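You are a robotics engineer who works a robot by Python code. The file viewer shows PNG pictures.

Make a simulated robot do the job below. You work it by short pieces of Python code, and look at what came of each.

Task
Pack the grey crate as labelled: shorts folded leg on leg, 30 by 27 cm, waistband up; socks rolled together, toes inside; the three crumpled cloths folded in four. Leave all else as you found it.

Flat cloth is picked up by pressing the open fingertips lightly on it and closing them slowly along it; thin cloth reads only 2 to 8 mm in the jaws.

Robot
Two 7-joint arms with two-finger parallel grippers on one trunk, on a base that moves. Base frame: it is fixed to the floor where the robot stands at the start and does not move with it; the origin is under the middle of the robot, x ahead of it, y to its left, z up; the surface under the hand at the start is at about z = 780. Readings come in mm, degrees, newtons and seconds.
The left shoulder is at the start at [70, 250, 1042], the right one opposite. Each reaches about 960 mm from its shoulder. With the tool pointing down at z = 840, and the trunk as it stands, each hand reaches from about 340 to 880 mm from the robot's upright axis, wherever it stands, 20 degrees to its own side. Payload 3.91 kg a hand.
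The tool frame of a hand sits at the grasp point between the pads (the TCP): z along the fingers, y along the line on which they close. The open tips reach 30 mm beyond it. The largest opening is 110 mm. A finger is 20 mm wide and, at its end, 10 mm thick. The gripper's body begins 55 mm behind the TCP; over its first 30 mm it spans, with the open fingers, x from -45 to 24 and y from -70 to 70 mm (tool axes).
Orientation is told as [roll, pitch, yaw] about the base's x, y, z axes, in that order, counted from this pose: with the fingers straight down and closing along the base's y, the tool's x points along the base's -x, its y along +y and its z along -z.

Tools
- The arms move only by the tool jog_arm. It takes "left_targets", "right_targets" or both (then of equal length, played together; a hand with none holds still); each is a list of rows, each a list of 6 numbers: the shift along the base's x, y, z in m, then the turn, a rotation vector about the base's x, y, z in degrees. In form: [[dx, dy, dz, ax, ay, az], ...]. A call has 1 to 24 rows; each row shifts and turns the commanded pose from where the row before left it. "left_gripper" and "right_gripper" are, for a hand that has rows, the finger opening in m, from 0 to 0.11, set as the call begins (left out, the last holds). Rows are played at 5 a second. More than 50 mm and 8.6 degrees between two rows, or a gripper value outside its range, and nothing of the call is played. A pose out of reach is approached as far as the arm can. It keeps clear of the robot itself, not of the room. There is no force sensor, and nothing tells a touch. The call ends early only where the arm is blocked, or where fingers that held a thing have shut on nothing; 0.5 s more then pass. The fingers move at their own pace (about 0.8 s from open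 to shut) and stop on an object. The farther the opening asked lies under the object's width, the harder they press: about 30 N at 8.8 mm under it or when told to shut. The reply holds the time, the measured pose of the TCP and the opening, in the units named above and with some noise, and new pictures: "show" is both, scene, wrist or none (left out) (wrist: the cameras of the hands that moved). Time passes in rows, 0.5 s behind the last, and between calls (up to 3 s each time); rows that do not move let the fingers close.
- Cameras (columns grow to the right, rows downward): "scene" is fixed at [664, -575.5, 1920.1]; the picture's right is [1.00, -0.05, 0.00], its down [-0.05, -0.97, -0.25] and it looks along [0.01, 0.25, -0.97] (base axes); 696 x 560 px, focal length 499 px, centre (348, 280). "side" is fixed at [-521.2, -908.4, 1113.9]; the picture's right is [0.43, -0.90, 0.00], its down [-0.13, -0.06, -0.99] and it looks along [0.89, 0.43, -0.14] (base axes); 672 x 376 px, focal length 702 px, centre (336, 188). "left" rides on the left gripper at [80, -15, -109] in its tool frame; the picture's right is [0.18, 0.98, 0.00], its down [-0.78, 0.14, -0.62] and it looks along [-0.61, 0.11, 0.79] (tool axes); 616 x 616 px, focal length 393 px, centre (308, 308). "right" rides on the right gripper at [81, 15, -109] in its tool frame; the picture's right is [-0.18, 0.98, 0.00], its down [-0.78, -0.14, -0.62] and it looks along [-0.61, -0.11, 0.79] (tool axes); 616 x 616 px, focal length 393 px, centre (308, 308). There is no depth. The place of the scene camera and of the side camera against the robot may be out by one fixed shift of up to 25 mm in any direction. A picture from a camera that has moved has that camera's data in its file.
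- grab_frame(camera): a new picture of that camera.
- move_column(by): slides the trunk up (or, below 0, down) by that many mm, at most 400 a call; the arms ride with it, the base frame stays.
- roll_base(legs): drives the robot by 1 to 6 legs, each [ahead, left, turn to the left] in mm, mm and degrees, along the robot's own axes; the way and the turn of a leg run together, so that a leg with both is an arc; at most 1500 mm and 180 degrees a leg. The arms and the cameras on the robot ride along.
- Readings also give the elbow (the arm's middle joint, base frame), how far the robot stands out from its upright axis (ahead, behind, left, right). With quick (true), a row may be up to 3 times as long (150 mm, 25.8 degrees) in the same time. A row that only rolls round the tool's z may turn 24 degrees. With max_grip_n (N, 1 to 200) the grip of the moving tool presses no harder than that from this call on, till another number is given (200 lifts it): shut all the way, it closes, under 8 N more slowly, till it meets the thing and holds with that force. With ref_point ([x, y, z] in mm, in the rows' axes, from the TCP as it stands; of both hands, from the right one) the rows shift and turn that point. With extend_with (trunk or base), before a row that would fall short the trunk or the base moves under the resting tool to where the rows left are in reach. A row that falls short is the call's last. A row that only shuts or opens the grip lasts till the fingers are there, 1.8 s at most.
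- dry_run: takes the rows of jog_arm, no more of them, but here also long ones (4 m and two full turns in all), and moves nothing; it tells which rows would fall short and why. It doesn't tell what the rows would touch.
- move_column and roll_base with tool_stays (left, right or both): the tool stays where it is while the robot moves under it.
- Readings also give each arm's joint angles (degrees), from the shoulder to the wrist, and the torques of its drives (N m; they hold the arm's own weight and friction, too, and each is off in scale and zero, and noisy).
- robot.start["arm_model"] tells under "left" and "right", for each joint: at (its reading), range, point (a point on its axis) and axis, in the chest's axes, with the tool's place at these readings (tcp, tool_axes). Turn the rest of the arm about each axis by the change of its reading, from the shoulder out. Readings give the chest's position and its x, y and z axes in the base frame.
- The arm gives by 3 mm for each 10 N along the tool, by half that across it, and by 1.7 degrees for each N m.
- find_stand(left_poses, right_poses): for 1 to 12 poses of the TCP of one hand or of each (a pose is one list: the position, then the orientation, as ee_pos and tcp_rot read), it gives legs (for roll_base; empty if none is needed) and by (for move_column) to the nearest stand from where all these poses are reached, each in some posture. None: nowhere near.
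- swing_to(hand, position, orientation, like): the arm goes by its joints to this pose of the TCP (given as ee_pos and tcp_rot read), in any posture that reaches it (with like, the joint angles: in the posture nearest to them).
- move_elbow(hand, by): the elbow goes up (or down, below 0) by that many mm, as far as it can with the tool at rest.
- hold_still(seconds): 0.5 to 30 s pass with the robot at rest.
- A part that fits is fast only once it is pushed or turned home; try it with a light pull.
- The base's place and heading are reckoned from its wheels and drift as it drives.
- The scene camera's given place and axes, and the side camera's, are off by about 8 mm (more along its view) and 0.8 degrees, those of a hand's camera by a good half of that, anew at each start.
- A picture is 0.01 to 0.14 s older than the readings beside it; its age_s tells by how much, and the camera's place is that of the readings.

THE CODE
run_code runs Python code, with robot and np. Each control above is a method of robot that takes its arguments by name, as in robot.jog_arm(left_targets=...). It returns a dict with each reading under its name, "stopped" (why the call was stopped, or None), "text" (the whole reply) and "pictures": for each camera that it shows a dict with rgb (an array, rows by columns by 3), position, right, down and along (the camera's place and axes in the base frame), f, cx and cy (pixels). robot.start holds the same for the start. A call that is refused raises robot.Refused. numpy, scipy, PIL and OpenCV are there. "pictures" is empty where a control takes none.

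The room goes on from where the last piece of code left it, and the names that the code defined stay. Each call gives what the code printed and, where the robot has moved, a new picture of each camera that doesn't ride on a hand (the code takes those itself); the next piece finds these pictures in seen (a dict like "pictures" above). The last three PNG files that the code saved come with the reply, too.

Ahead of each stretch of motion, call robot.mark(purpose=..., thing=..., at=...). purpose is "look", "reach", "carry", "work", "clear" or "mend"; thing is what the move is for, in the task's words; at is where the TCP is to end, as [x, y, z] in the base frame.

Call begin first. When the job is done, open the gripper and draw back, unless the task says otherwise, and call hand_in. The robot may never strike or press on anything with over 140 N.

Request:
begin()

```text
The code runs in /workdir/runs/start0.
clock: 0.0
left_ee_pos: [529.4, 203.8, 972.8]
left_tcp_rot: [0.1, 0.2, 0.0]
left_grip_width: 110.1
left_joint angles: [103.9, 46.4, -88.4, 110.1, 103.0, -97.7, 64.7]
left_joint torques: [21.93, -1.09, 9.13, -2.26, 0.14, 0.19, 0.02]
left_elbow: [352.1, 525.9, 1112.0]
right_ee_pos: [462.8, -192.0, 997.7]
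right_tcp_rot: [-0.5, 0.1, 0.3]
right_grip_width: 110.1
right_joint angles: [108.7, 48.3, -87.5, 120.0, -71.1, 98.3, -107.0]
right_joint torques: [17.82, -2.89, 8.48, -2.57, -0.08, 0.08, 0.26]
right_elbow: [336.0, -534.8, 1133.0]
trunk travel left (down, up): [-477.0, 463.0]
robot x, y, heading: [0.2, 5.7, 0.1]
stands out: [580.0, 290.0, 600.0, 600.0]
chest position: [4.2, 0.1, 1041.7]
chest axes: [[1.0, 0.0, -0.0037], [0.0, 1.0, 0.0], [0.0037, 0.0, 1.0]]
at 0 s; pictures: scene, side
```

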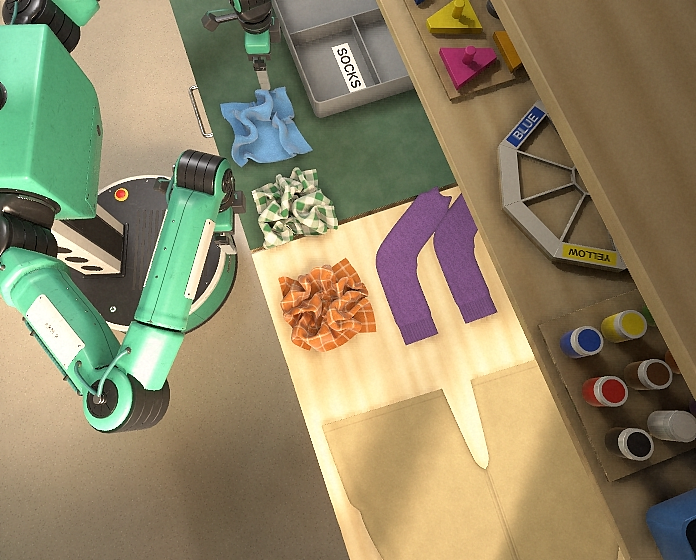

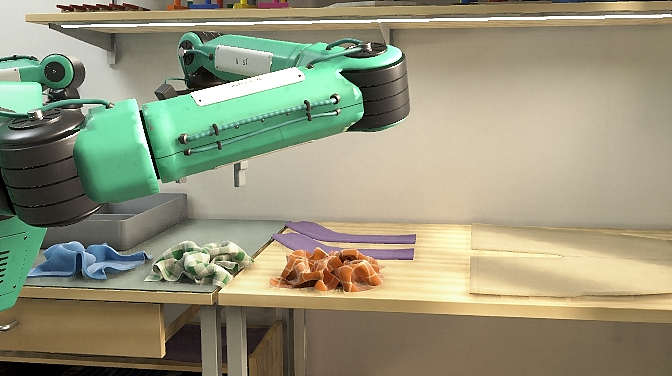

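```python
from PIL import Image
import json
print(robot.start.keys())
print(robot.start['text'])
print(json.dumps(robot.start['arm_model'],default=str))
P={}
for c in ['scene','side','left','right']:
    r=robot.grab_frame(camera=c)
    P[c]=r['pictures'][c]
    print(c,{k:v for k,v in P[c].items() if k!='rgb'})
Image.fromarray(P['scene']['rgb']).resize((1392,1120),Image.LANCZOS).save('scene2.png')
Image.fromarray(P['left']['rgb']).save('l.png')
Image.fromarray(P['right']['rgb']).save('r.png')
```

```text
dict_keys(['stopped', 'text', 'clock', 'left_ee_pos', 'left_tcp_rot', 'left_grip_width', 'left_joint angles', 'left_joint torques', 'left_elbow', 'right_ee_pos', 'right_tcp_rot', 'right_grip_width', 'right_joint angles', 'right_joint torques', 'right_elbow', 'trunk travel left (down, up)', 'robot x, y, heading', 'stands out', 'chest position', 'chest axes', 'pictures', 'arm_model'])
clock: 0.0
left_ee_pos: [529.4, 203.8, 972.8]
left_tcp_rot: [0.1, 0.2, 0.0]
left_grip_width: 110.1
left_joint angles: [103.9, 46.4, -88.4, 110.1, 103.0, -97.7, 64.7]
left_joint torques: [21.93, -1.09, 9.13, -2.26, 0.14, 0.19, 0.02]
left_elbow: [352.1, 525.9, 1112.0]
right_ee_pos: [462.8, -192.0, 997.7]
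right_tcp_rot: [-0.5, 0.1, 0.3]
right_grip_width: 110.1
right_joint angles: [108.7, 48.3, -87.5, 120.0, -71.1, 98.3, -107.0]
right_joint torques: [17.82, -2.89, 8.48, -2.57, -0.08, 0.08, 0.26]
right_elbow: [336.0, -534.8, 1133.0]
trunk travel left (down, up): [-477.0, 463.0]
robot x, y, heading: [0.2, 5.7, 0.1]
stands out: [580.0, 290.0, 600.0, 600.0]
chest position: [4.2, 0.1, 1041.7]
chest axes: [[1.0, 0.0, -0.0037], [0.0, 1.0, 0.0], [0.0037, 0.0, 1.0]]
{"left": {"at": [103.86, 46.44, -88.42, 110.14, 102.97, -97.66, 64.67], "range": [[-66.0, 170.0], [-23.0, 147.0], [-147.0, 147.0], [2.0, 144.0], [-164.0, 164.0], [-115.0, 115.0], [-172.0, 172.0]], "point": [[66.1, 174.4, 0.6], [66.1, 250.0, 0.6], [146.3, 337.0, 20.7], [347.4, 526.1, 71.7], [414.9, 428.8, 91.9], [521.4, 203.4, 125.4], [521.6, 203.5, 70.4]], "axis": [[0.0, -1.0, 0.0], [-0.2432, 0.0, 0.97], [-0.6684, -0.7247, -0.1676], [0.2625, -0.019, -0.9647], [-0.4233, 0.8962, -0.1329], [-0.9039, -0.4276, -0.0049], [-0.0042, -0.0025, 1.0]], "slides": [false, false, false, false, false, false, false], "tcp": [522.2, 203.8, -64.6], "tool_axes": [[-1.0, 0.0002, -0.0042], [0.0002, 1.0, 0.0025], [0.0042, 0.0025, -1.0]]}, "right": {"at": [108.71, 48.32, -87.49, 120.05, -71.08, 98.26, -106.97], "range": [[-66.0, 170.0], [-23.0, 147.0], [-147.0, 147.0], [2.0, 144.0], [-164.0, 164.0], [-115.0, 115.0], [-172.0, 172.0]], "point": [[66.1, -174.4, 0.6], [66.1, -250.0, 0.6], [141.6, -339.6, 26.5], [331.6, -535.5, 92.5], [383.0, -429.4, 115.3], [454.4, -190.6, 149.9], [454.7, -191.1, 94.9]], "axis": [[0.0, -1.0, 0.0], [0.3243, 0.0, -0.946], [0.629, -0.7469, 0.2156], [-0.3549, -0.0291, 0.9344], [0.2838, 0.949, 0.1374], [-0.9577, 0.2875, -0.0078], [0.0057, -0.0083, -0.9999]], "slides": [false, false, false, false, false, false, false],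 "tcp": [455.5, -192.2, -40.1], "tool_axes": [[-1.0, -0.0045, -0.0056], [-0.0044, 1.0, -0.0083], [0.0057, -0.0083, -0.9999]]}}
scene {'position': array([ 664. , -575.5, 1920.1]), 'right': array([ 0.9986, -0.0525,  0.    ]), 'down': array([-0.0508, -0.9665, -0.2516]), 'along': array([ 0.0132,  0.2512, -0.9678]), 'f': 498.9, 'cx': 348.0, 'cy': 280.0, 'age_s': 0.081}
side {'position': array([-521.2, -908.4, 1113.9]), 'right': array([ 0.4324, -0.9017,  0.    ]), 'down': array([-0.1265, -0.0607, -0.9901]), 'along': array([ 0.8928,  0.4281, -0.1403]), 'f': 701.6, 'cx': 336.0, 'cy': 188.0, 'age_s': 0.083}
left {'position': array([ 449.4,  189.6, 1081.2]), 'right': array([-0.1776,  0.9841,  0.0026]), 'down': array([0.7772, 0.1387, 0.6137]), 'along': array([ 0.6036,  0.111 , -0.7895]), 'f': 392.8, 'cx': 308.0, 'cy': 308.0, 'age_s': 0.043}
right {'position': array([ 382.6, -177.9, 1107.4]), 'right': array([ 0.1743,  0.9846, -0.0087]), 'down': array([ 0.7768, -0.132 ,  0.6156]), 'along': array([ 0.605 , -0.1141, -0.788 ]), 'f': 392.8, 'cx': 308.0, 'cy': 308.0, 'age_s': 0.017}
at 0 s; pictures: scene2.png, l.png, r.png
```

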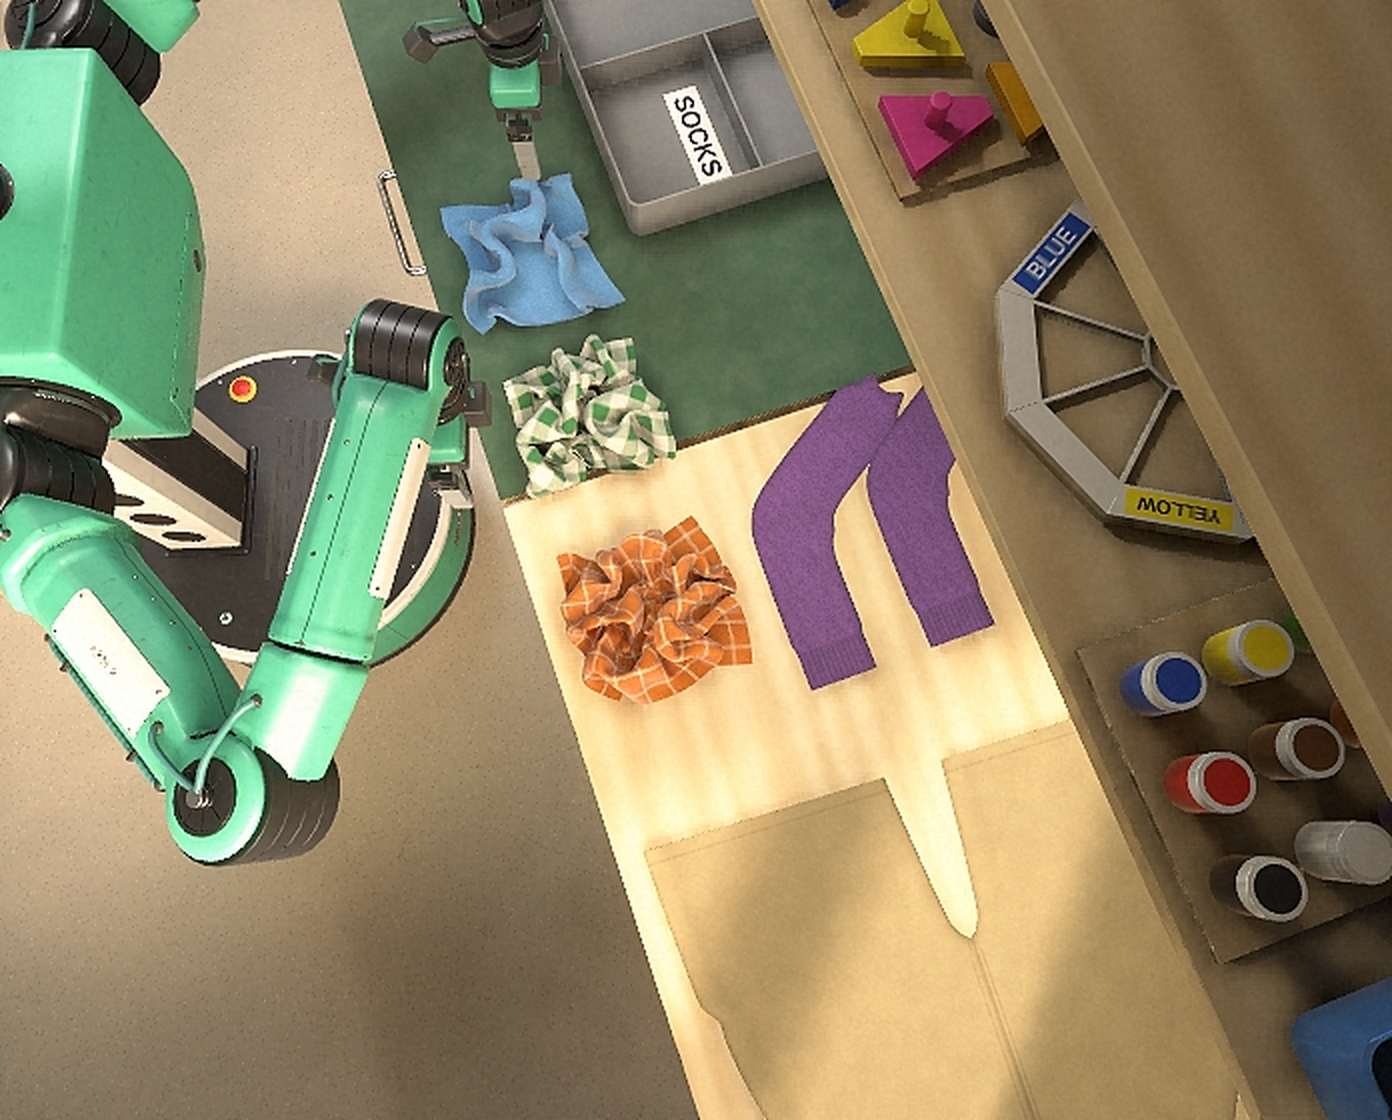

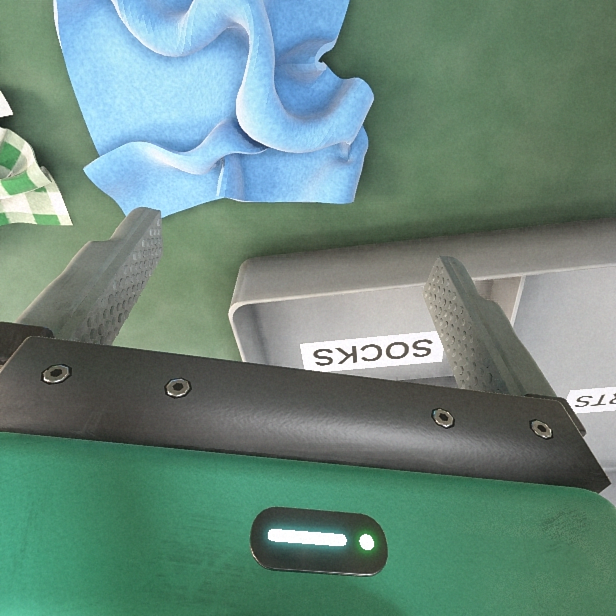

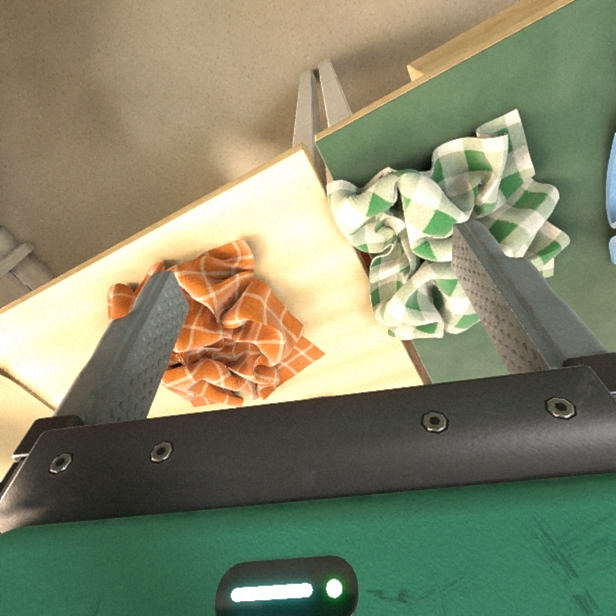

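```python
import cv2
from PIL import ImageDraw
def ray(p,u,v):
    d=np.array(p['along'])+np.array(p['right'])*(u-p['cx'])/p['f']+np.array(p['down'])*(v-p['cy'])/p['f']
    return d
def px2w(p,u,v,z=780):
    d=ray(p,u,v); o=np.array(p['position'])
    return o+d*(z-o[2])/d[2]
def w2px(p,X):
    X=np.asarray(X,float)-np.array(p['position'])
    zz=X@np.array(p['along'])
    return np.stack([p['cx']+p['f']*(X@np.array(p['right']))/zz,p['cy']+p['f']*(X@np.array(p['down']))/zz],-1)
def tri(obs):
    A=np.zeros((3,3));b=np.zeros(3)
    for p,u,v in obs:
        d=ray(p,u,v);d/=np.linalg.norm(d);M=np.eye(3)-np.outer(d,d);A+=M;b+=M@np.array(p['position'])
    X=np.linalg.solve(A,b)
    return X,[ (w2px(p,X)-[u,v]).round(1) for p,u,v in obs]
s=P['scene']
for n,(u,v) in dict(wood_fl=(252,252),wood_front2=(348,559),green_fr=(251,250),green_front2=(171,0),seam_far=(456,186),shortsA=(323,425),shortsB=(442,389),shortsC=(472,380),shortsD=(535,361),crotch=(485,468)).items():
    print(n,px2w(s,u,v).round(0))
Image.fromarray(P['side']['rgb']).resize((1344,752),Image.LANCZOS).save('side2.png')
```

```text
wood_fl [ 453. -198.  780.]
wood_front2 [ 648. -873.  780.]
green_fr [ 451. -193.  780.]
green_front2 [233. 545. 780.]
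seam_far [960. -53. 780.]
shortsA [ 607. -605.  780.]
shortsB [ 876. -542.  780.]
shortsC [ 945. -526.  780.]
shortsD [1093. -491.  780.]
crotch [ 952. -712.  780.]
at 0 s; pictures: side2.png
```

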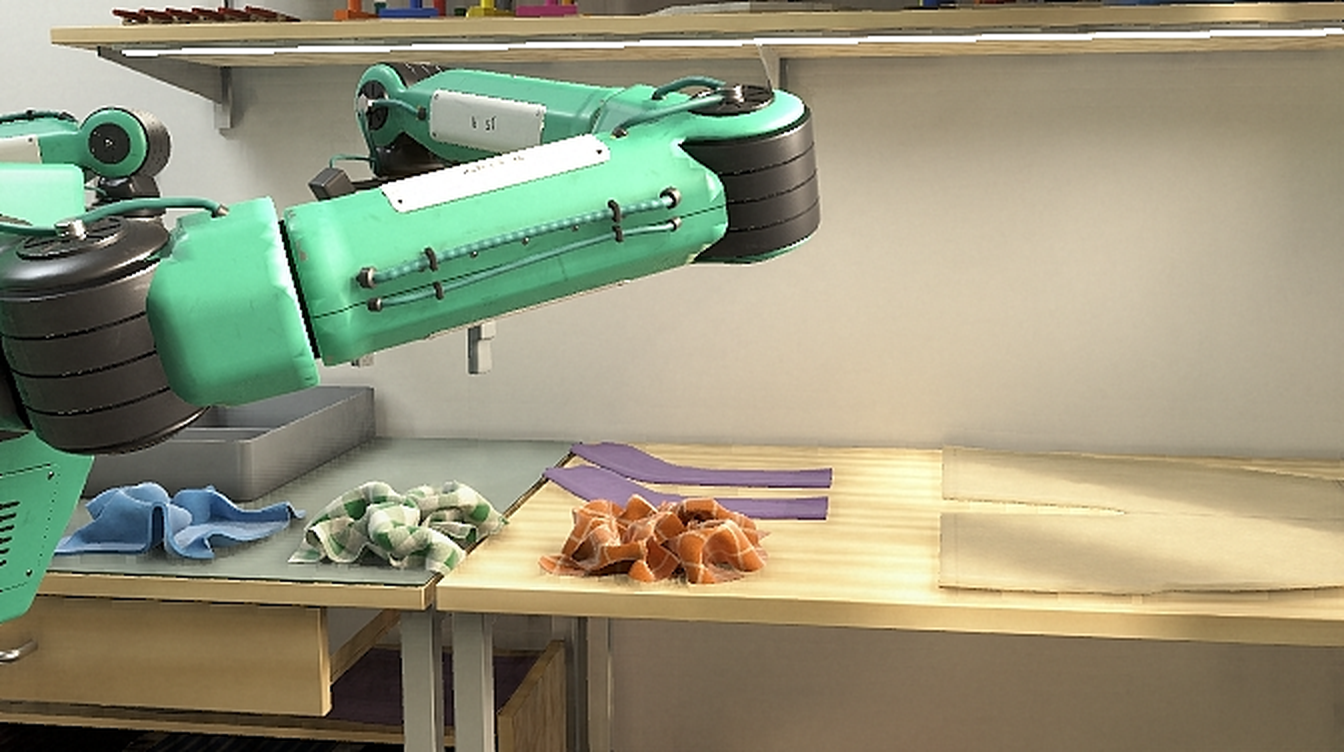

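```python
TH=np.radians(16.2)
U=np.array([np.cos(TH),np.sin(TH),0]);V=np.array([-np.sin(TH),np.cos(TH),0]);Z=np.array([0,0,1.])
RT=np.stack([U,V,Z],1)  # table->base
def T2B(p): return RT@np.asarray(p,float)
def B2T(p): return RT.T@np.asarray(p,float)
def pT(p,u,v,z=780): return B2T(px2w(p,u,v,z))
def ortho(p,ur,vr,z=780,sc=1.5,grid=50,fn=None):
    # picture: up = +u, left = +v
    W=int((vr[1]-vr[0])*sc);H=int((ur[1]-ur[0])*sc)
    cc,rr=np.meshgrid(np.arange(W),np.arange(H))
    uu=ur[1]-rr/sc;vv=vr[1]-cc/sc
    X=uu[...,None]*U+vv[...,None]*V+z*Z
    q=w2px(p,X).astype(np.float32)
    zz=(X-np.array(p['position']))@np.array(p['along'])
    q[zz<=0]=-10
    im=cv2.remap(p['rgb'],q[...,0],q[...,1],cv2.INTER_CUBIC)
    I=Image.fromarray(im);d=ImageDraw.Draw(I,'RGBA')
    if grid:
        for u in np.arange(np.ceil(ur[0]/grid)*grid,ur[1],grid):
            y=(ur[1]-u)*sc;d.line([(0,y),(W,y)],fill=(255,255,255,60));d.text((2,y-11),str(int(u)),fill=(255,255,0,255))
        for v in np.arange(np.ceil(vr[0]/grid)*grid,vr[1],grid):
            x=(vr[1]-v)*sc;d.line([(x,0),(x,H)],fill=(255,255,255,60));d.text((x+2,2),str(int(v)),fill=(255,255,0,255))
    if fn:I.save(fn)
    return I
ortho(s,(300,1100),(-1200,500),sc=1,grid=100,fn='o1.png')
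sd=P['side']
def line_tri(p1,a1,b1,p2,a2,b2):
    n1=np.cross(ray(p1,*a1),ray(p1,*b1));n2=np.cross(ray(p2,*a2),ray(p2,*b2))
    d=np.cross(n1,n2);d/=np.linalg.norm(d)
    X=np.linalg.solve(np.stack([n1,n2,V]),[n1@p1['position'],n2@p2['position'],-300])
    return B2T(X).round(0),B2T(d).round(3)
print('shelf edge',line_tri(s,(377,0),(628,559),sd,(26,14),(671,2)))
print('wood front',line_tri(s,(252,252),(348,559),sd,(220,294),(671,309)))
print('green front',line_tri(s,(251,250),(171,0),sd,(215,293),(50,287)))
print('wood corner',[B2T(tri([(s,252,253),(sd,219,294)])[0])],tri([(s,252,253),(sd,219,294)])[1])
print('wood corner',[B2T(tri([(s,252,253),(P['right'],303,145)])[0])],tri([(s,252,253),(P['right'],303,145)])[1])
print('shortsA',[B2T(tri([(s,323,425),(sd,470,292)])[0])],tri([(s,323,425),(sd,470,292)])[1])
print('crate corner',[B2T(tri([(s,316,102),(sd,122,221),(P['left'],231,308)])[0])],tri([(s,316,102),(sd,122,221),(P['left'],231,308)])[1])
for n,q in dict(backwall=(300,221),backwall2=(650,229),cratefar=(187,218),shortsfar=(471,224)).items(): print(n,pT(sd,*q))
ortho(P['left'],(300,800),(-300,400),sc=1.5,fn='o2.png')
ortho(P['right'],(300,800),(-800,-100),sc=1.5,fn='o3.png')
```

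```text
shelf edge (array([ 723., -300., 1279.]), array([ 0.007, -1.   ,  0.001]))
wood front (array([ 378., -300.,  760.]), array([-0.   , -1.   ,  0.016]))
green front (array([ 378., -300.,  762.]), array([ 0.006, -1.   ,  0.011]))
wood corner [array([ 380.22308094, -322.91102595,  762.59078904])] [array([2.1, 3.4]), array([-5.2, -1.8])]
wood corner [array([ 385.98052364, -323.76084254,  801.12561866])] [array([ 1.5, -1.9]), array([-6.6, -4.4])]
shortsA [array([ 414.05930583, -756.42121763,  774.3452099 ])] [array([0.8, 2.6]), array([-3.5, -0.2])]
crate corner [array([653.02339551, -19.45027257, 836.20344913])] [array([3.6, 0.2]), array([-0.8, -3.6]), array([  0.2, -15.2])]
backwall [ 964.74966999 -348.90913002  780.        ]
backwall2 [ 1001.74600955 -1200.14930716   780.        ]
cratefar [957.48004709 -49.47754656 780.        ]
shortsfar [ 995.33688197 -777.56827853  780.        ]
at 0 s; pictures: o1.png, o2.png, o3.png
```

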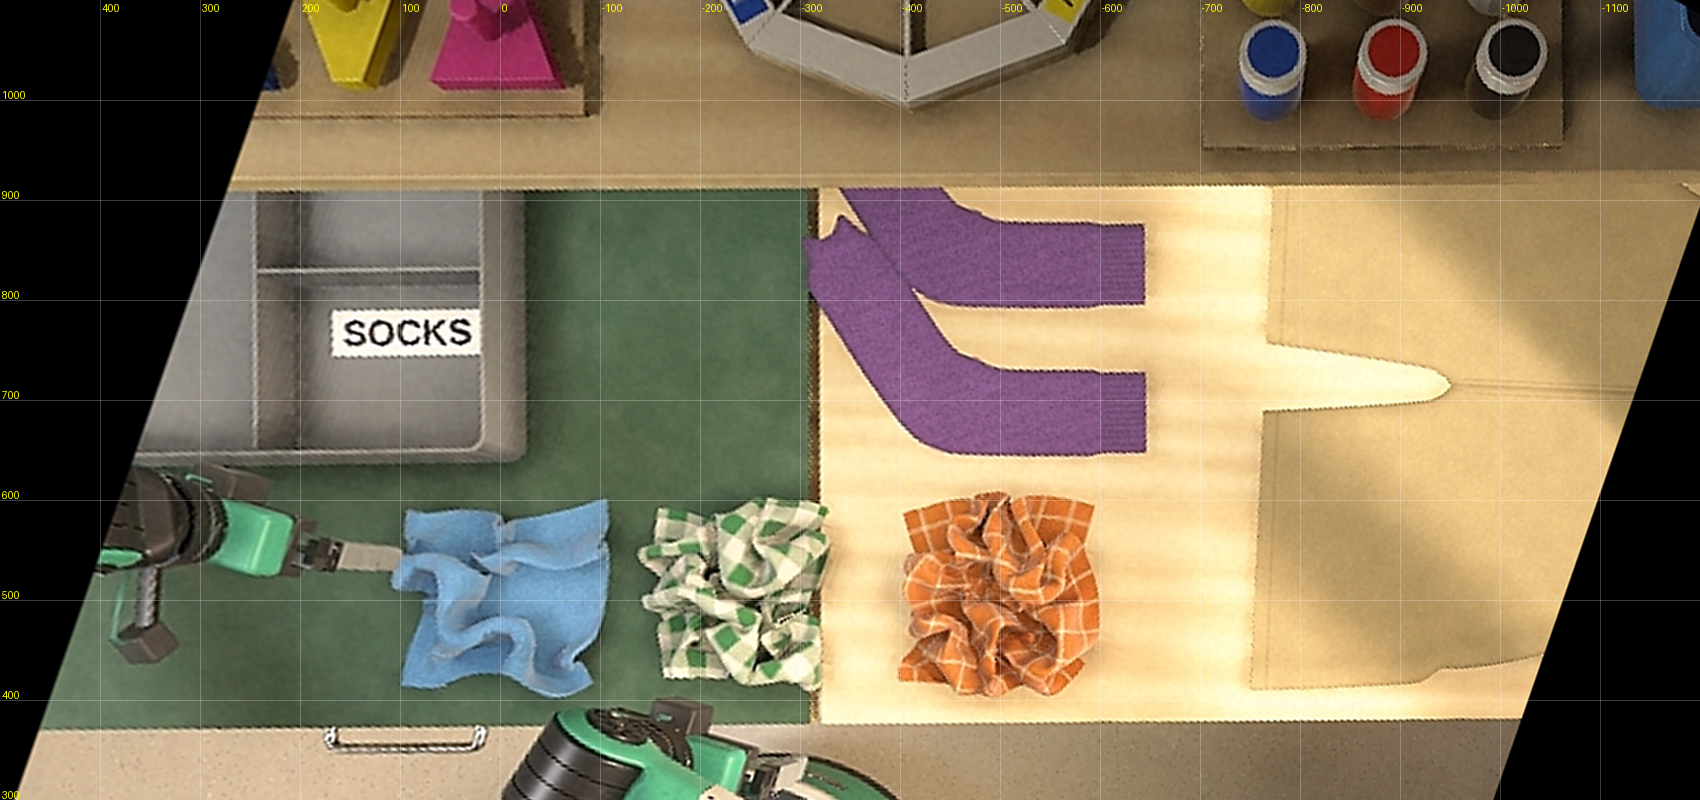

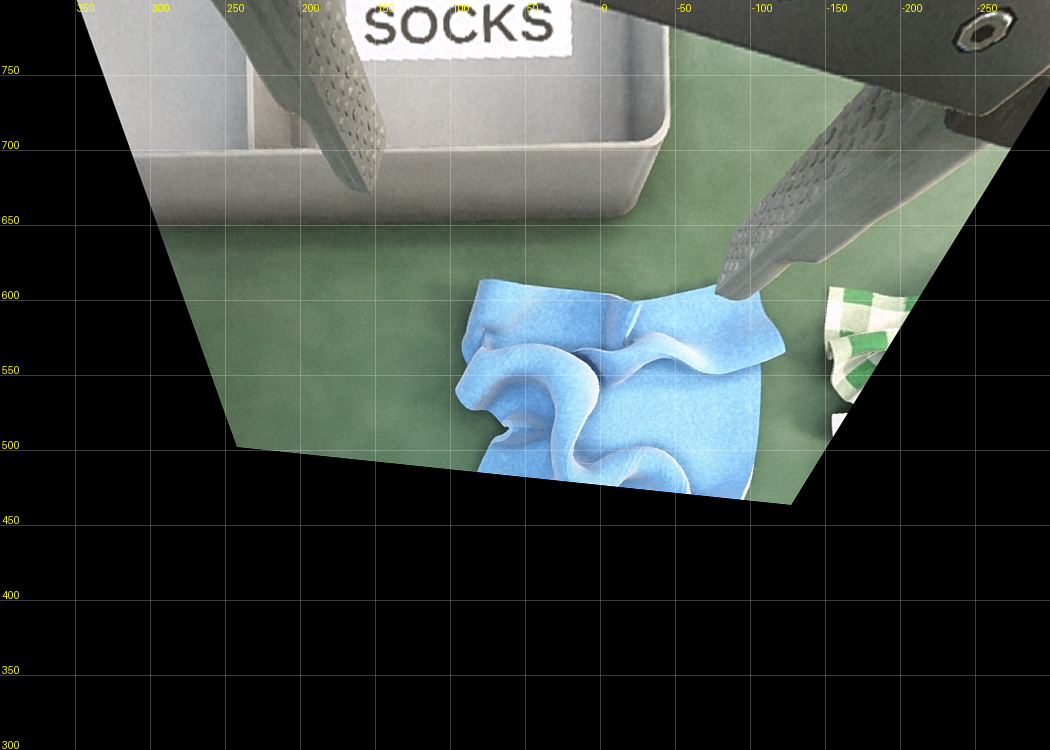

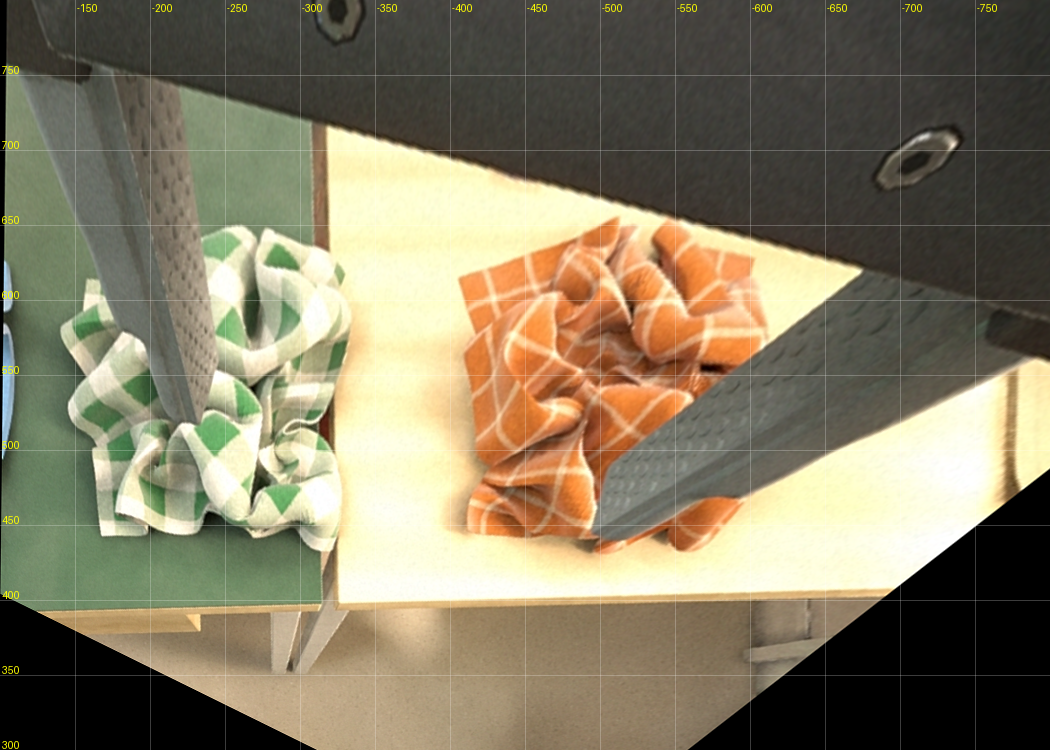

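```python
def crop(p,box,k=4,fn=None):
    I=Image.fromarray(p['rgb']).crop(box);I=I.resize((I.width*k,I.height*k),Image.LANCZOS)
    if fn:I.save(fn)
    return I
ortho(s,(-900,600),(-1600,600),z=0,sc=.45,grid=200,fn='o1.png')
for z in (0,100,200): print(z,pT(P['right'],5,228,z).round(),pT(P['right'],55,275,z).round())
a=crop(s,(360,170,520,360),4);b=crop(sd,(250,205,430,275),4)
I=Image.new('RGB',(a.width+b.width,a.height));I.paste(a,(0,0));I.paste(b,(a.width,0));I.paste(crop(P['right'],(0,180,160,300),4),(a.width,b.height));I.save('o2.png')
```

```text
0 [  396. -1377.     0.] [  590. -1376.     0.]
100 [  389. -1278.   100.] [  565. -1277.   100.]
200 [  382. -1179.   200.] [  541. -1177.   200.]
at 0 s; pictures: o1.png, o2.png
```

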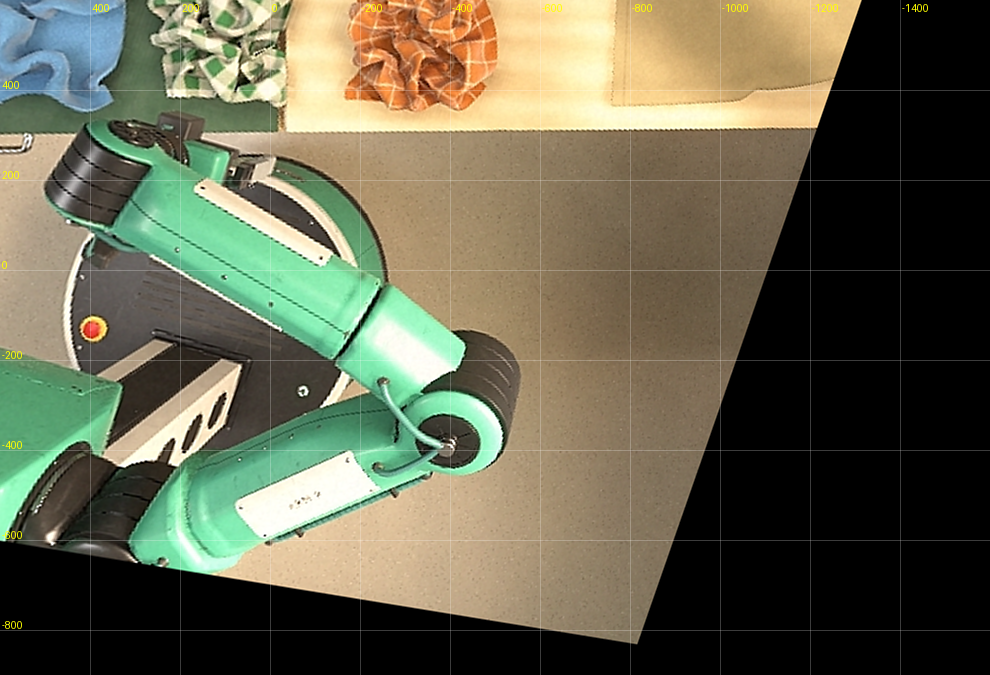

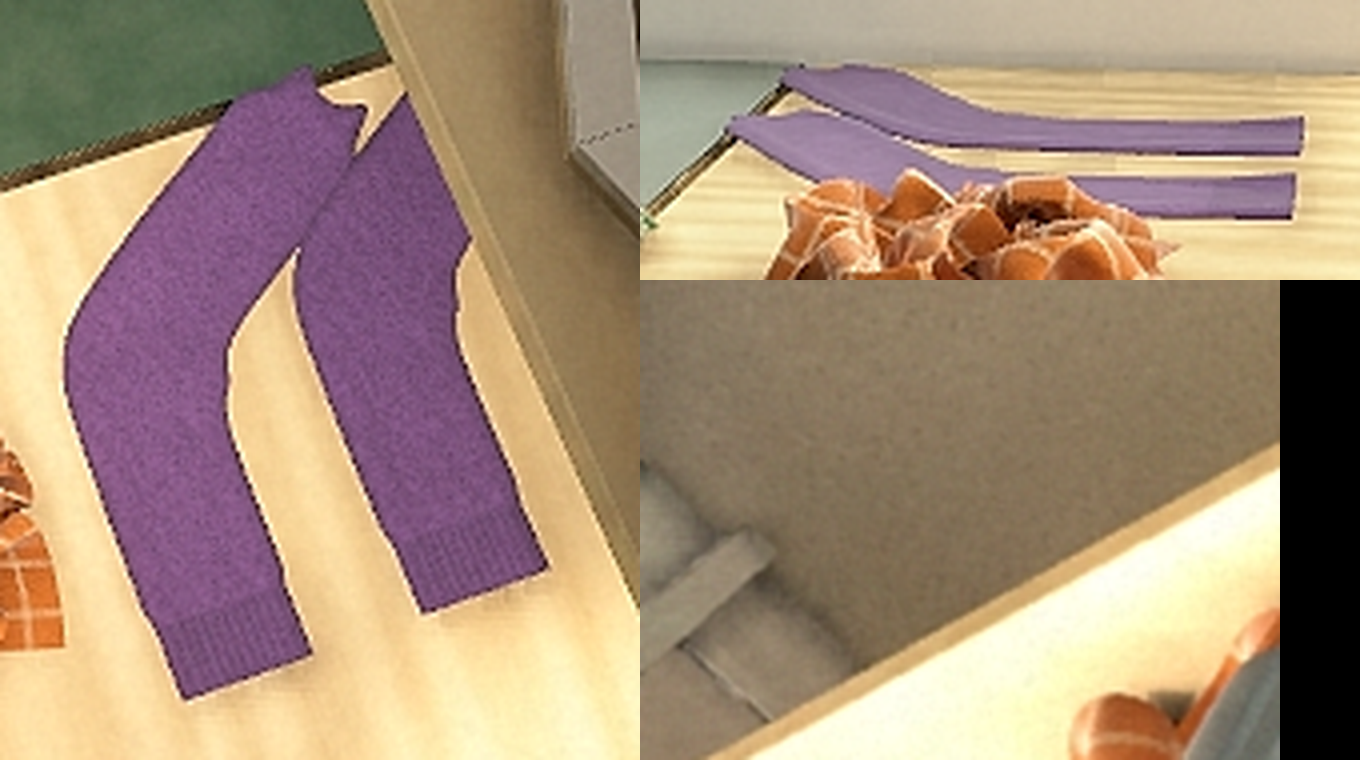

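```python
from scipy.spatial.transform import Rotation as Rot, Slerp
R0=np.diag([-1.,1,-1])
def rpy2R(rpy): return Rot.from_euler('xyz',rpy,degrees=True).as_matrix()@R0
def R2rpy(R): return Rot.from_matrix(R@R0.T).as_euler('xyz',degrees=True)
AM=robot.start['arm_model']
def fk(h,q):
    m=AM[h];M=np.eye(4);pts=[];axs=[]
    for i in range(7):
        p=np.array(m['point'][i]);a=np.array(m['axis'][i]);a=a/np.linalg.norm(a)
        pts.append(M[:3,:3]@p+M[:3,3]);axs.append(M[:3,:3]@a)
        R=Rot.from_rotvec(a*np.radians(q[i]-m['at'][i])).as_matrix()
        A=np.eye(4);A[:3,:3]=R;A[:3,3]=p-R@p;M=M@A
    return M[:3,:3]@np.array(m['tcp'])+M[:3,3],M[:3,:3]@np.array(m['tool_axes']).T,np.array(pts),np.array(axs)
for h in('left','right'):
    p,R,pts,ax=fk(h,[0]*7);print(h,p.round(),R.round(2),pts.round(),ax.round(2))
r=robot.dry_run(right_targets=[[0.2,-0.1,-0.1,0,0,0]])
print(r.keys());print(r['text'])
print([x for x in dir(robot) if not x.startswith('_')])
```

```text
left [  70.  250. -959.] [[-1. -0.  0.]
 [-0.  1.  0.]
 [-0.  0. -1.]] [[  66.  174.    1.]
 [  66.  250.    1.]
 [  67.  250. -119.]
 [  88.  250. -399.]
 [  68.  250. -518.]
 [  69.  250. -769.]
 [  69.  250. -824.]] [[ 0. -1.  0.]
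 [ 1.  0.  0.]
 [-0. -0.  1.]
 [ 0. -1. -0.]
 [-0. -0.  1.]
 [ 0. -1. -0.]
 [-0. -0.  1.]]
right [  70. -250. -960.] [[-1.  0.  0.]
 [ 0.  1. -0.]
 [-0. -0. -1.]] [[  66. -174.    1.]
 [  66. -250.    1.]
 [  67. -250. -119.]
 [  88. -250. -399.]
 [  68. -250. -518.]
 [  69. -250. -769.]
 [  69. -250. -824.]] [[ 0. -1.  0.]
 [-1.  0. -0.]
 [ 0. -0. -1.]
 [ 0. -1.  0.]
 [ 0. -0. -1.]
 [-0. -1.  0.]
 [ 0. -0. -1.]]
dict_keys(['stopped', 'text', 'every row is in reach', 'pictures'])
every row is in reach
['Refused', 'start']
at 0 s; pictures: scene, side
```

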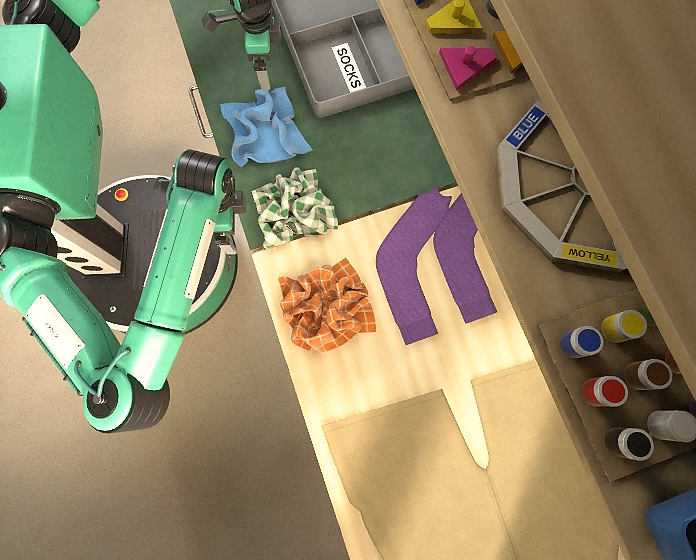

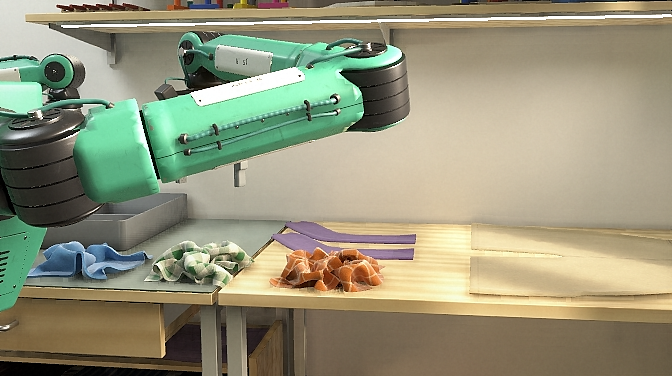

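```python
def Rx(a):return Rot.from_euler('x',a,degrees=True).as_matrix()
def Ry(a):return Rot.from_euler('y',a,degrees=True).as_matrix()
def Rz(a):return Rot.from_euler('z',a,degrees=True).as_matrix()
def ori(yaw=0,tilt=0,roll=0): return Rz(yaw)@Ry(-tilt)@Rx(roll)@R0   # table frame
S=dict(robot.start)
CMD={}
def meas(h): return B2T(S[h+'_ee_pos']),RT.T@rpy2R(S[h+'_tcp_rot'])
def sync(hs=('left','right')):
    for h in hs: CMD[h]=meas(h)
def ytr(R):
    e=Rot.from_matrix(R@R0.T).as_euler('xyz',degrees=True);return np.array([e[2],-e[1],e[0]]).round(1)
def basepose():
    x,y,a=S['robot x, y, heading'];p=B2T([x,y,0]);return np.array([p[0],p[1],a-np.degrees(TH)])
def show():
    print('t',S['clock'],'base',basepose().round(1),'chest z',S['chest position'][2],'stopped',S.get('stopped'))
    for h in('left','right'):
        p,R=meas(h)
        print(h,p.round(1),ytr(R),'w',S[h+'_grip_width'],'err',(p-CMD[h][0]).round(1),'elb',B2T(S[h+'_elbow']).round(),'q',np.round(S[h+'_joint angles']).astype(int).tolist())
def upd(r):
    S.update({k:v for k,v in r.items() if k!='pictures'})
    if r.get('stopped'): print('STOPPED:',r['stopped'])
    return r
def leg(fr,to):
    a=np.radians(fr[2]);d=np.array(to[:2])-np.array(fr[:2]);d=np.array([[np.cos(a),np.sin(a)],[-np.sin(a),np.cos(a)]])@d
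    w=np.radians(to[2]-fr[2])
    if abs(w)>1e-4:
        Vm=np.array([[np.sin(w),-(1-np.cos(w))],[1-np.cos(w),np.sin(w)]])/w;d=np.linalg.solve(Vm,d)
    return [float(d[0]),float(d[1]),float(np.degrees(w))]
def drive(*tos,**kw):
    fr=basepose();legs=[]
    for to in tos: legs.append(leg(fr,to));fr=to
    r=upd(robot.roll_base(legs=legs,**kw));sync();return r
def mark(purpose,thing,at): robot.mark(purpose=purpose,thing=thing,at=[float(x) for x in T2B(at)])
def cam(c):
    r=robot.grab_frame(camera=c);P[c]=r['pictures'][c];return P[c]
def save(p,fn): Image.fromarray(p['rgb']).save(fn)
sync();show()
P0=dict(P)
mark('reach','shorts',[523,-880,998])
r=drive((60,-690,0));print(r['text']);show()
save(cam('left'),'l.png');save(cam('right'),'r.png')
```

```text
t 0.0 base [  1.8   5.4 -16.1] chest z 1041.7 stopped None
left [565.2  48.  972.8] [-16.2  -0.2   0.1] w 110.1 err [0. 0. 0.] elb [ 485.  407. 1112.] q [104, 46, -88, 110, 103, -98, 65]
right [ 390.9 -313.5  997.7] [-15.9  -0.1  -0.5] w 110.1 err [0. 0. 0.] elb [ 173. -607. 1133.] q [109, 48, -88, 120, -71, 98, -107]
clock: 3.9
left_ee_pos: [697.8, -298.1, 973.3]
left_tcp_rot: [0.1, 0.2, 16.2]
left_grip_width: 110.1
left_joint angles: [103.9, 46.4, -88.4, 110.1, 103.0, -97.7, 64.7]
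left_joint torques: [21.9, -1.73, 9.26, -2.41, 0.27, 0.07, -0.03]
left_elbow: [438.0, -39.0, 1112.1]
right_ee_pos: [744.4, -697.1, 998.3]
right_tcp_rot: [-0.5, 0.1, 16.5]
right_grip_width: 110.1
right_joint angles: [108.7, 48.3, -87.5, 120.0, -71.0, 98.3, -107.0]
right_joint torques: [17.44, -2.93, 8.39, -3.16, -0.18, 0.08, 0.21]
right_elbow: [719.0, -1061.8, 1133.0]
trunk travel left (down, up): [-477.0, 463.0]
robot x, y, heading: [246.1, -642.8, 16.3]
stands out: [580.0, 290.0, 600.0, 600.0]
chest position: [249.9, -640.5, 1041.7]
chest axes: [[0.9603, 0.2788, -0.0034], [-0.2788, 0.9603, -0.0005], [0.0031, 0.0015, 1.0]]
t 3.9 base [ 5.700e+01 -6.859e+02  1.000e-01] chest z 1041.7 stopped None
left [ 586.9 -480.9  973.3] [ 0.  -0.2  0.1] w 110.1 err [0. 0. 0.] elb [ 410. -160. 1112.] q [104, 46, -88, 110, 103, -98, 65]
right [ 520.4 -877.1  998.3] [ 0.3 -0.1 -0.5] w 110.1 err [0. 0. 0.] elb [  394. -1220.  1133.] q [109, 48, -88, 120, -71, 98, -107]
at 4 s; pictures: scene, side, l.png, r.png
```

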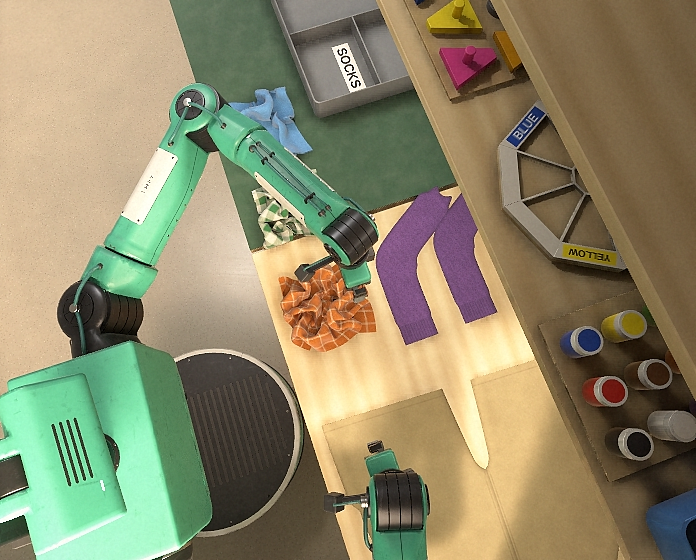

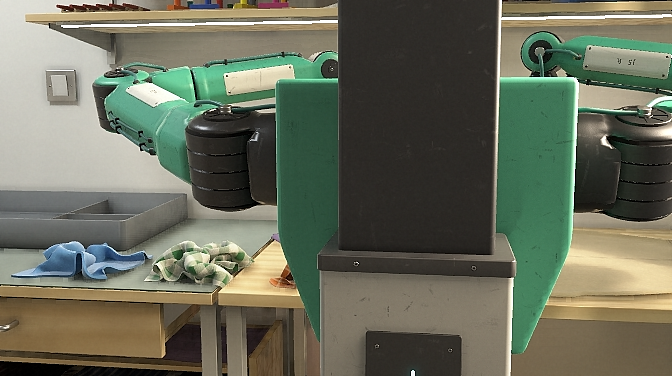

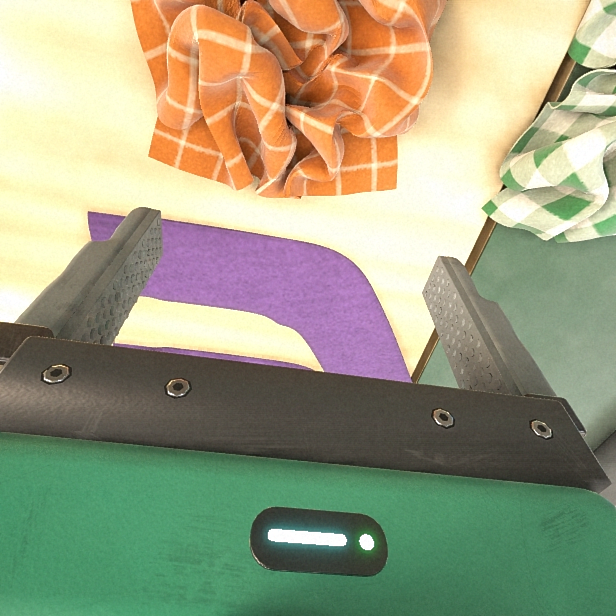

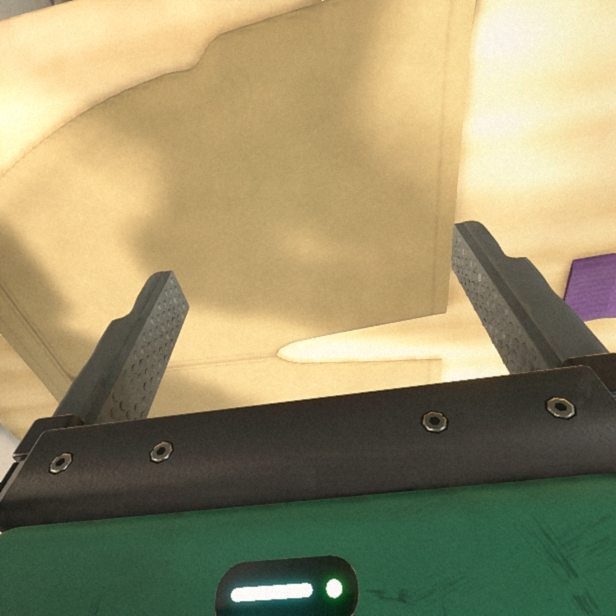

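```python
np.set_printoptions(suppress=True,precision=1,linewidth=160)
P1=dict(P);P1['scene']=seen['scene'];P1['side']=seen['side']
ortho(P['right'],(350,1000),(-1450,-600),sc=1.3,fn='o1.png')
ortho(P['left'],(450,950),(-800,-150),sc=1.3,fn='o2.png')
crop(seen['side'],(0,170,240,290),4,'o3.png')
X,e=tri([(P0['left'],72,224),(P1['left'],481,209)]);print('green corner?',B2T(X),e)
X,e=tri([(P0['right'],325,354),(P1['left'],397,189)]);print('orange corner',B2T(X),e)
```

```text
green corner? [ 665.8 -253.5  634.5] [array([-0.7, -2.1]), array([-0.5,  2.2])]
orange corner [ 608.9 -404.8  784.4] [array([-1.7, -1.2]), array([1.3, 2.8])]
at 4 s; pictures: o1.png, o2.png, o3.png
```

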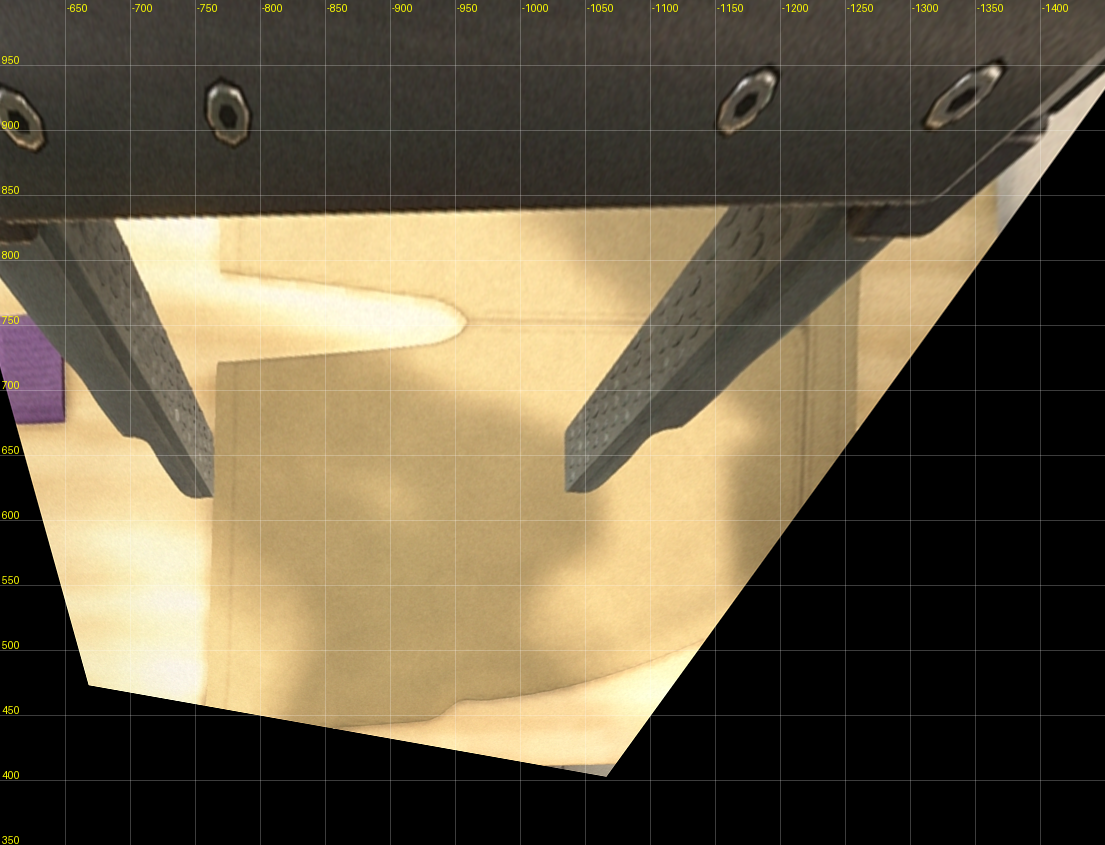

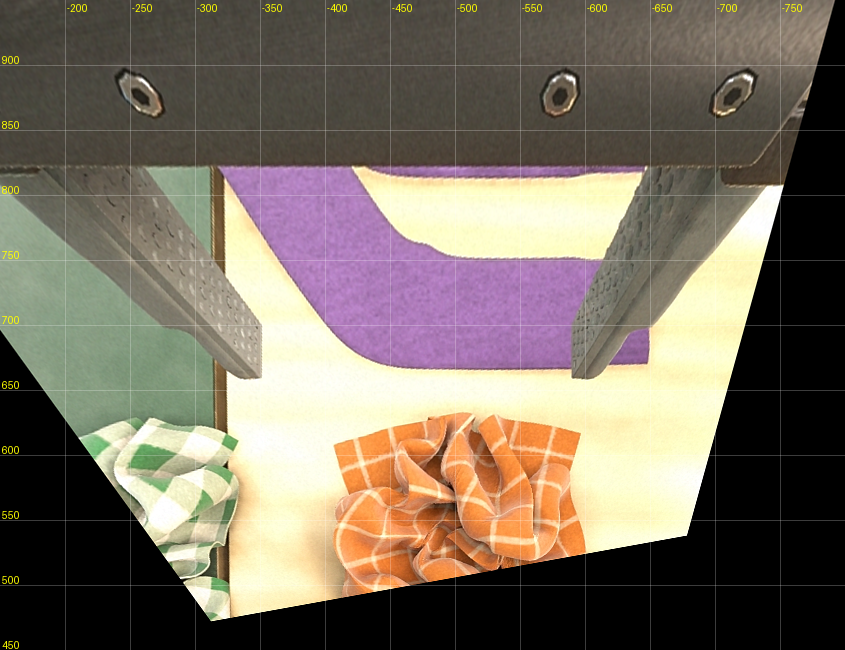

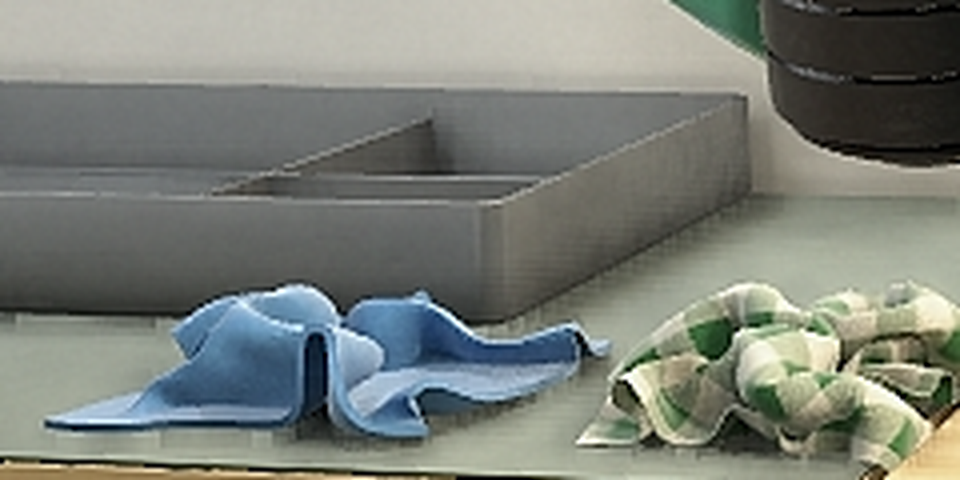

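```python
def rv(Ra,Rb): return Rot.from_matrix(Rb@Ra.T).as_rotvec()
def path_rows(tr,step=40,astep=8):
    # tr: dict hand -> list of (pos,R[,step]) waypoints, equal length; returns dict hand -> list of poses
    hs=list(tr);n=len(tr[hs[0]]);out={h:[] for h in hs};cur={h:CMD[h] for h in hs}
    for i in range(n):
        k=1
        for h in hs:
            w=tr[h][i];st=w[2] if len(w)>2 else step
            R=cur[h][1] if w[1] is None else w[1]
            k=max(k,int(np.ceil(np.linalg.norm(np.array(w[0])-cur[h][0])/st-1e-6)),int(np.ceil(np.degrees(np.linalg.norm(rv(cur[h][1],R)))/astep-1e-6)))
        for h in hs:
            w=tr[h][i];p0,Ra=cur[h];p1=np.array(w[0],float);R=Ra if w[1] is None else w[1];r=rv(Ra,R)
            for j in range(1,k+1): out[h].append((p0+(p1-p0)*j/k,Rot.from_rotvec(r*j/k).as_matrix()@Ra))
            cur[h]=(p1,R)
    return out
def to_rows(start,poses):
    rows=[];p,R=start
    for q,Q in poses:
        rows.append([float(x) for x in np.r_[RT@(q-p)/1000,RT@np.degrees(rv(R,Q))]]);p,R=q,Q
    return rows
def play(out,gl=None,gr=None,dry=False,**kw):
    hs=list(out);n=len(out[hs[0]]);r=None
    if dry:
        st={h:CMD[h] for h in hs};idx=np.unique(np.linspace(0,n-1,min(n,24)).round().astype(int))
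        r=robot.dry_run(**{h+'_targets':to_rows(st[h],[out[h][i] for i in idx]) for h in hs});print('dry',n,r['text']);return r
    nc=int(np.ceil(n/24));ed=np.linspace(0,n,nc+1).round().astype(int)
    for a,b in zip(ed[:-1],ed[1:]):
        args={h+'_targets':to_rows(CMD[h],out[h][a:b]) for h in hs}
        if a==0:
            if gl is not None: args['left_gripper']=gl/1000
            if gr is not None: args['right_gripper']=gr/1000
        r=upd(robot.jog_arm(**args,**kw))
        for h in hs: CMD[h]=out[h][b-1]
        bad=[h for h in hs if np.linalg.norm(meas(h)[0]-CMD[h][0])>15]
        if r.get('stopped') or bad:
            print('ABORT',bad,r['text'][:600]);show();sync(hs);raise RuntimeError('move ended early')
    return r
def go(L=None,R=None,step=40,astep=8,**kw):
    tr={}
    if L is not None: tr['left']=L
    if R is not None: tr['right']=R
    return play(path_rows(tr,step,astep),**kw)
mark('reach','shorts',[1000,-800,900])
r=drive((210,-660,-10));show()
L=[([975,-790,915],ori(0,22))];R=[([890,-1205,915],ori(0,15))]
go(L,R,dry=True)
save(cam('left'),'l.png');save(cam('right'),'r.png')
```

```text
t 5.8 base [ 217.1 -663.7  -10.2] chest z 1041.6 stopped None
left [ 771.9 -552.1  972.4] [-10.1  -0.3   0.1] w 110.1 err [0. 0. 0.] elb [ 652. -204. 1112.] q [104, 46, -88, 110, 103, -98, 65]
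right [ 637.2 -930.4  997.7] [-9.8 -0.2 -0.5] w 110.1 err [0. 0. 0.] elb [  452. -1245.  1133.] q [109, 48, -88, 120, -71, 98, -107]
dry 10 every row is in reach
at 6 s; pictures: scene, side, l.png, r.png
```

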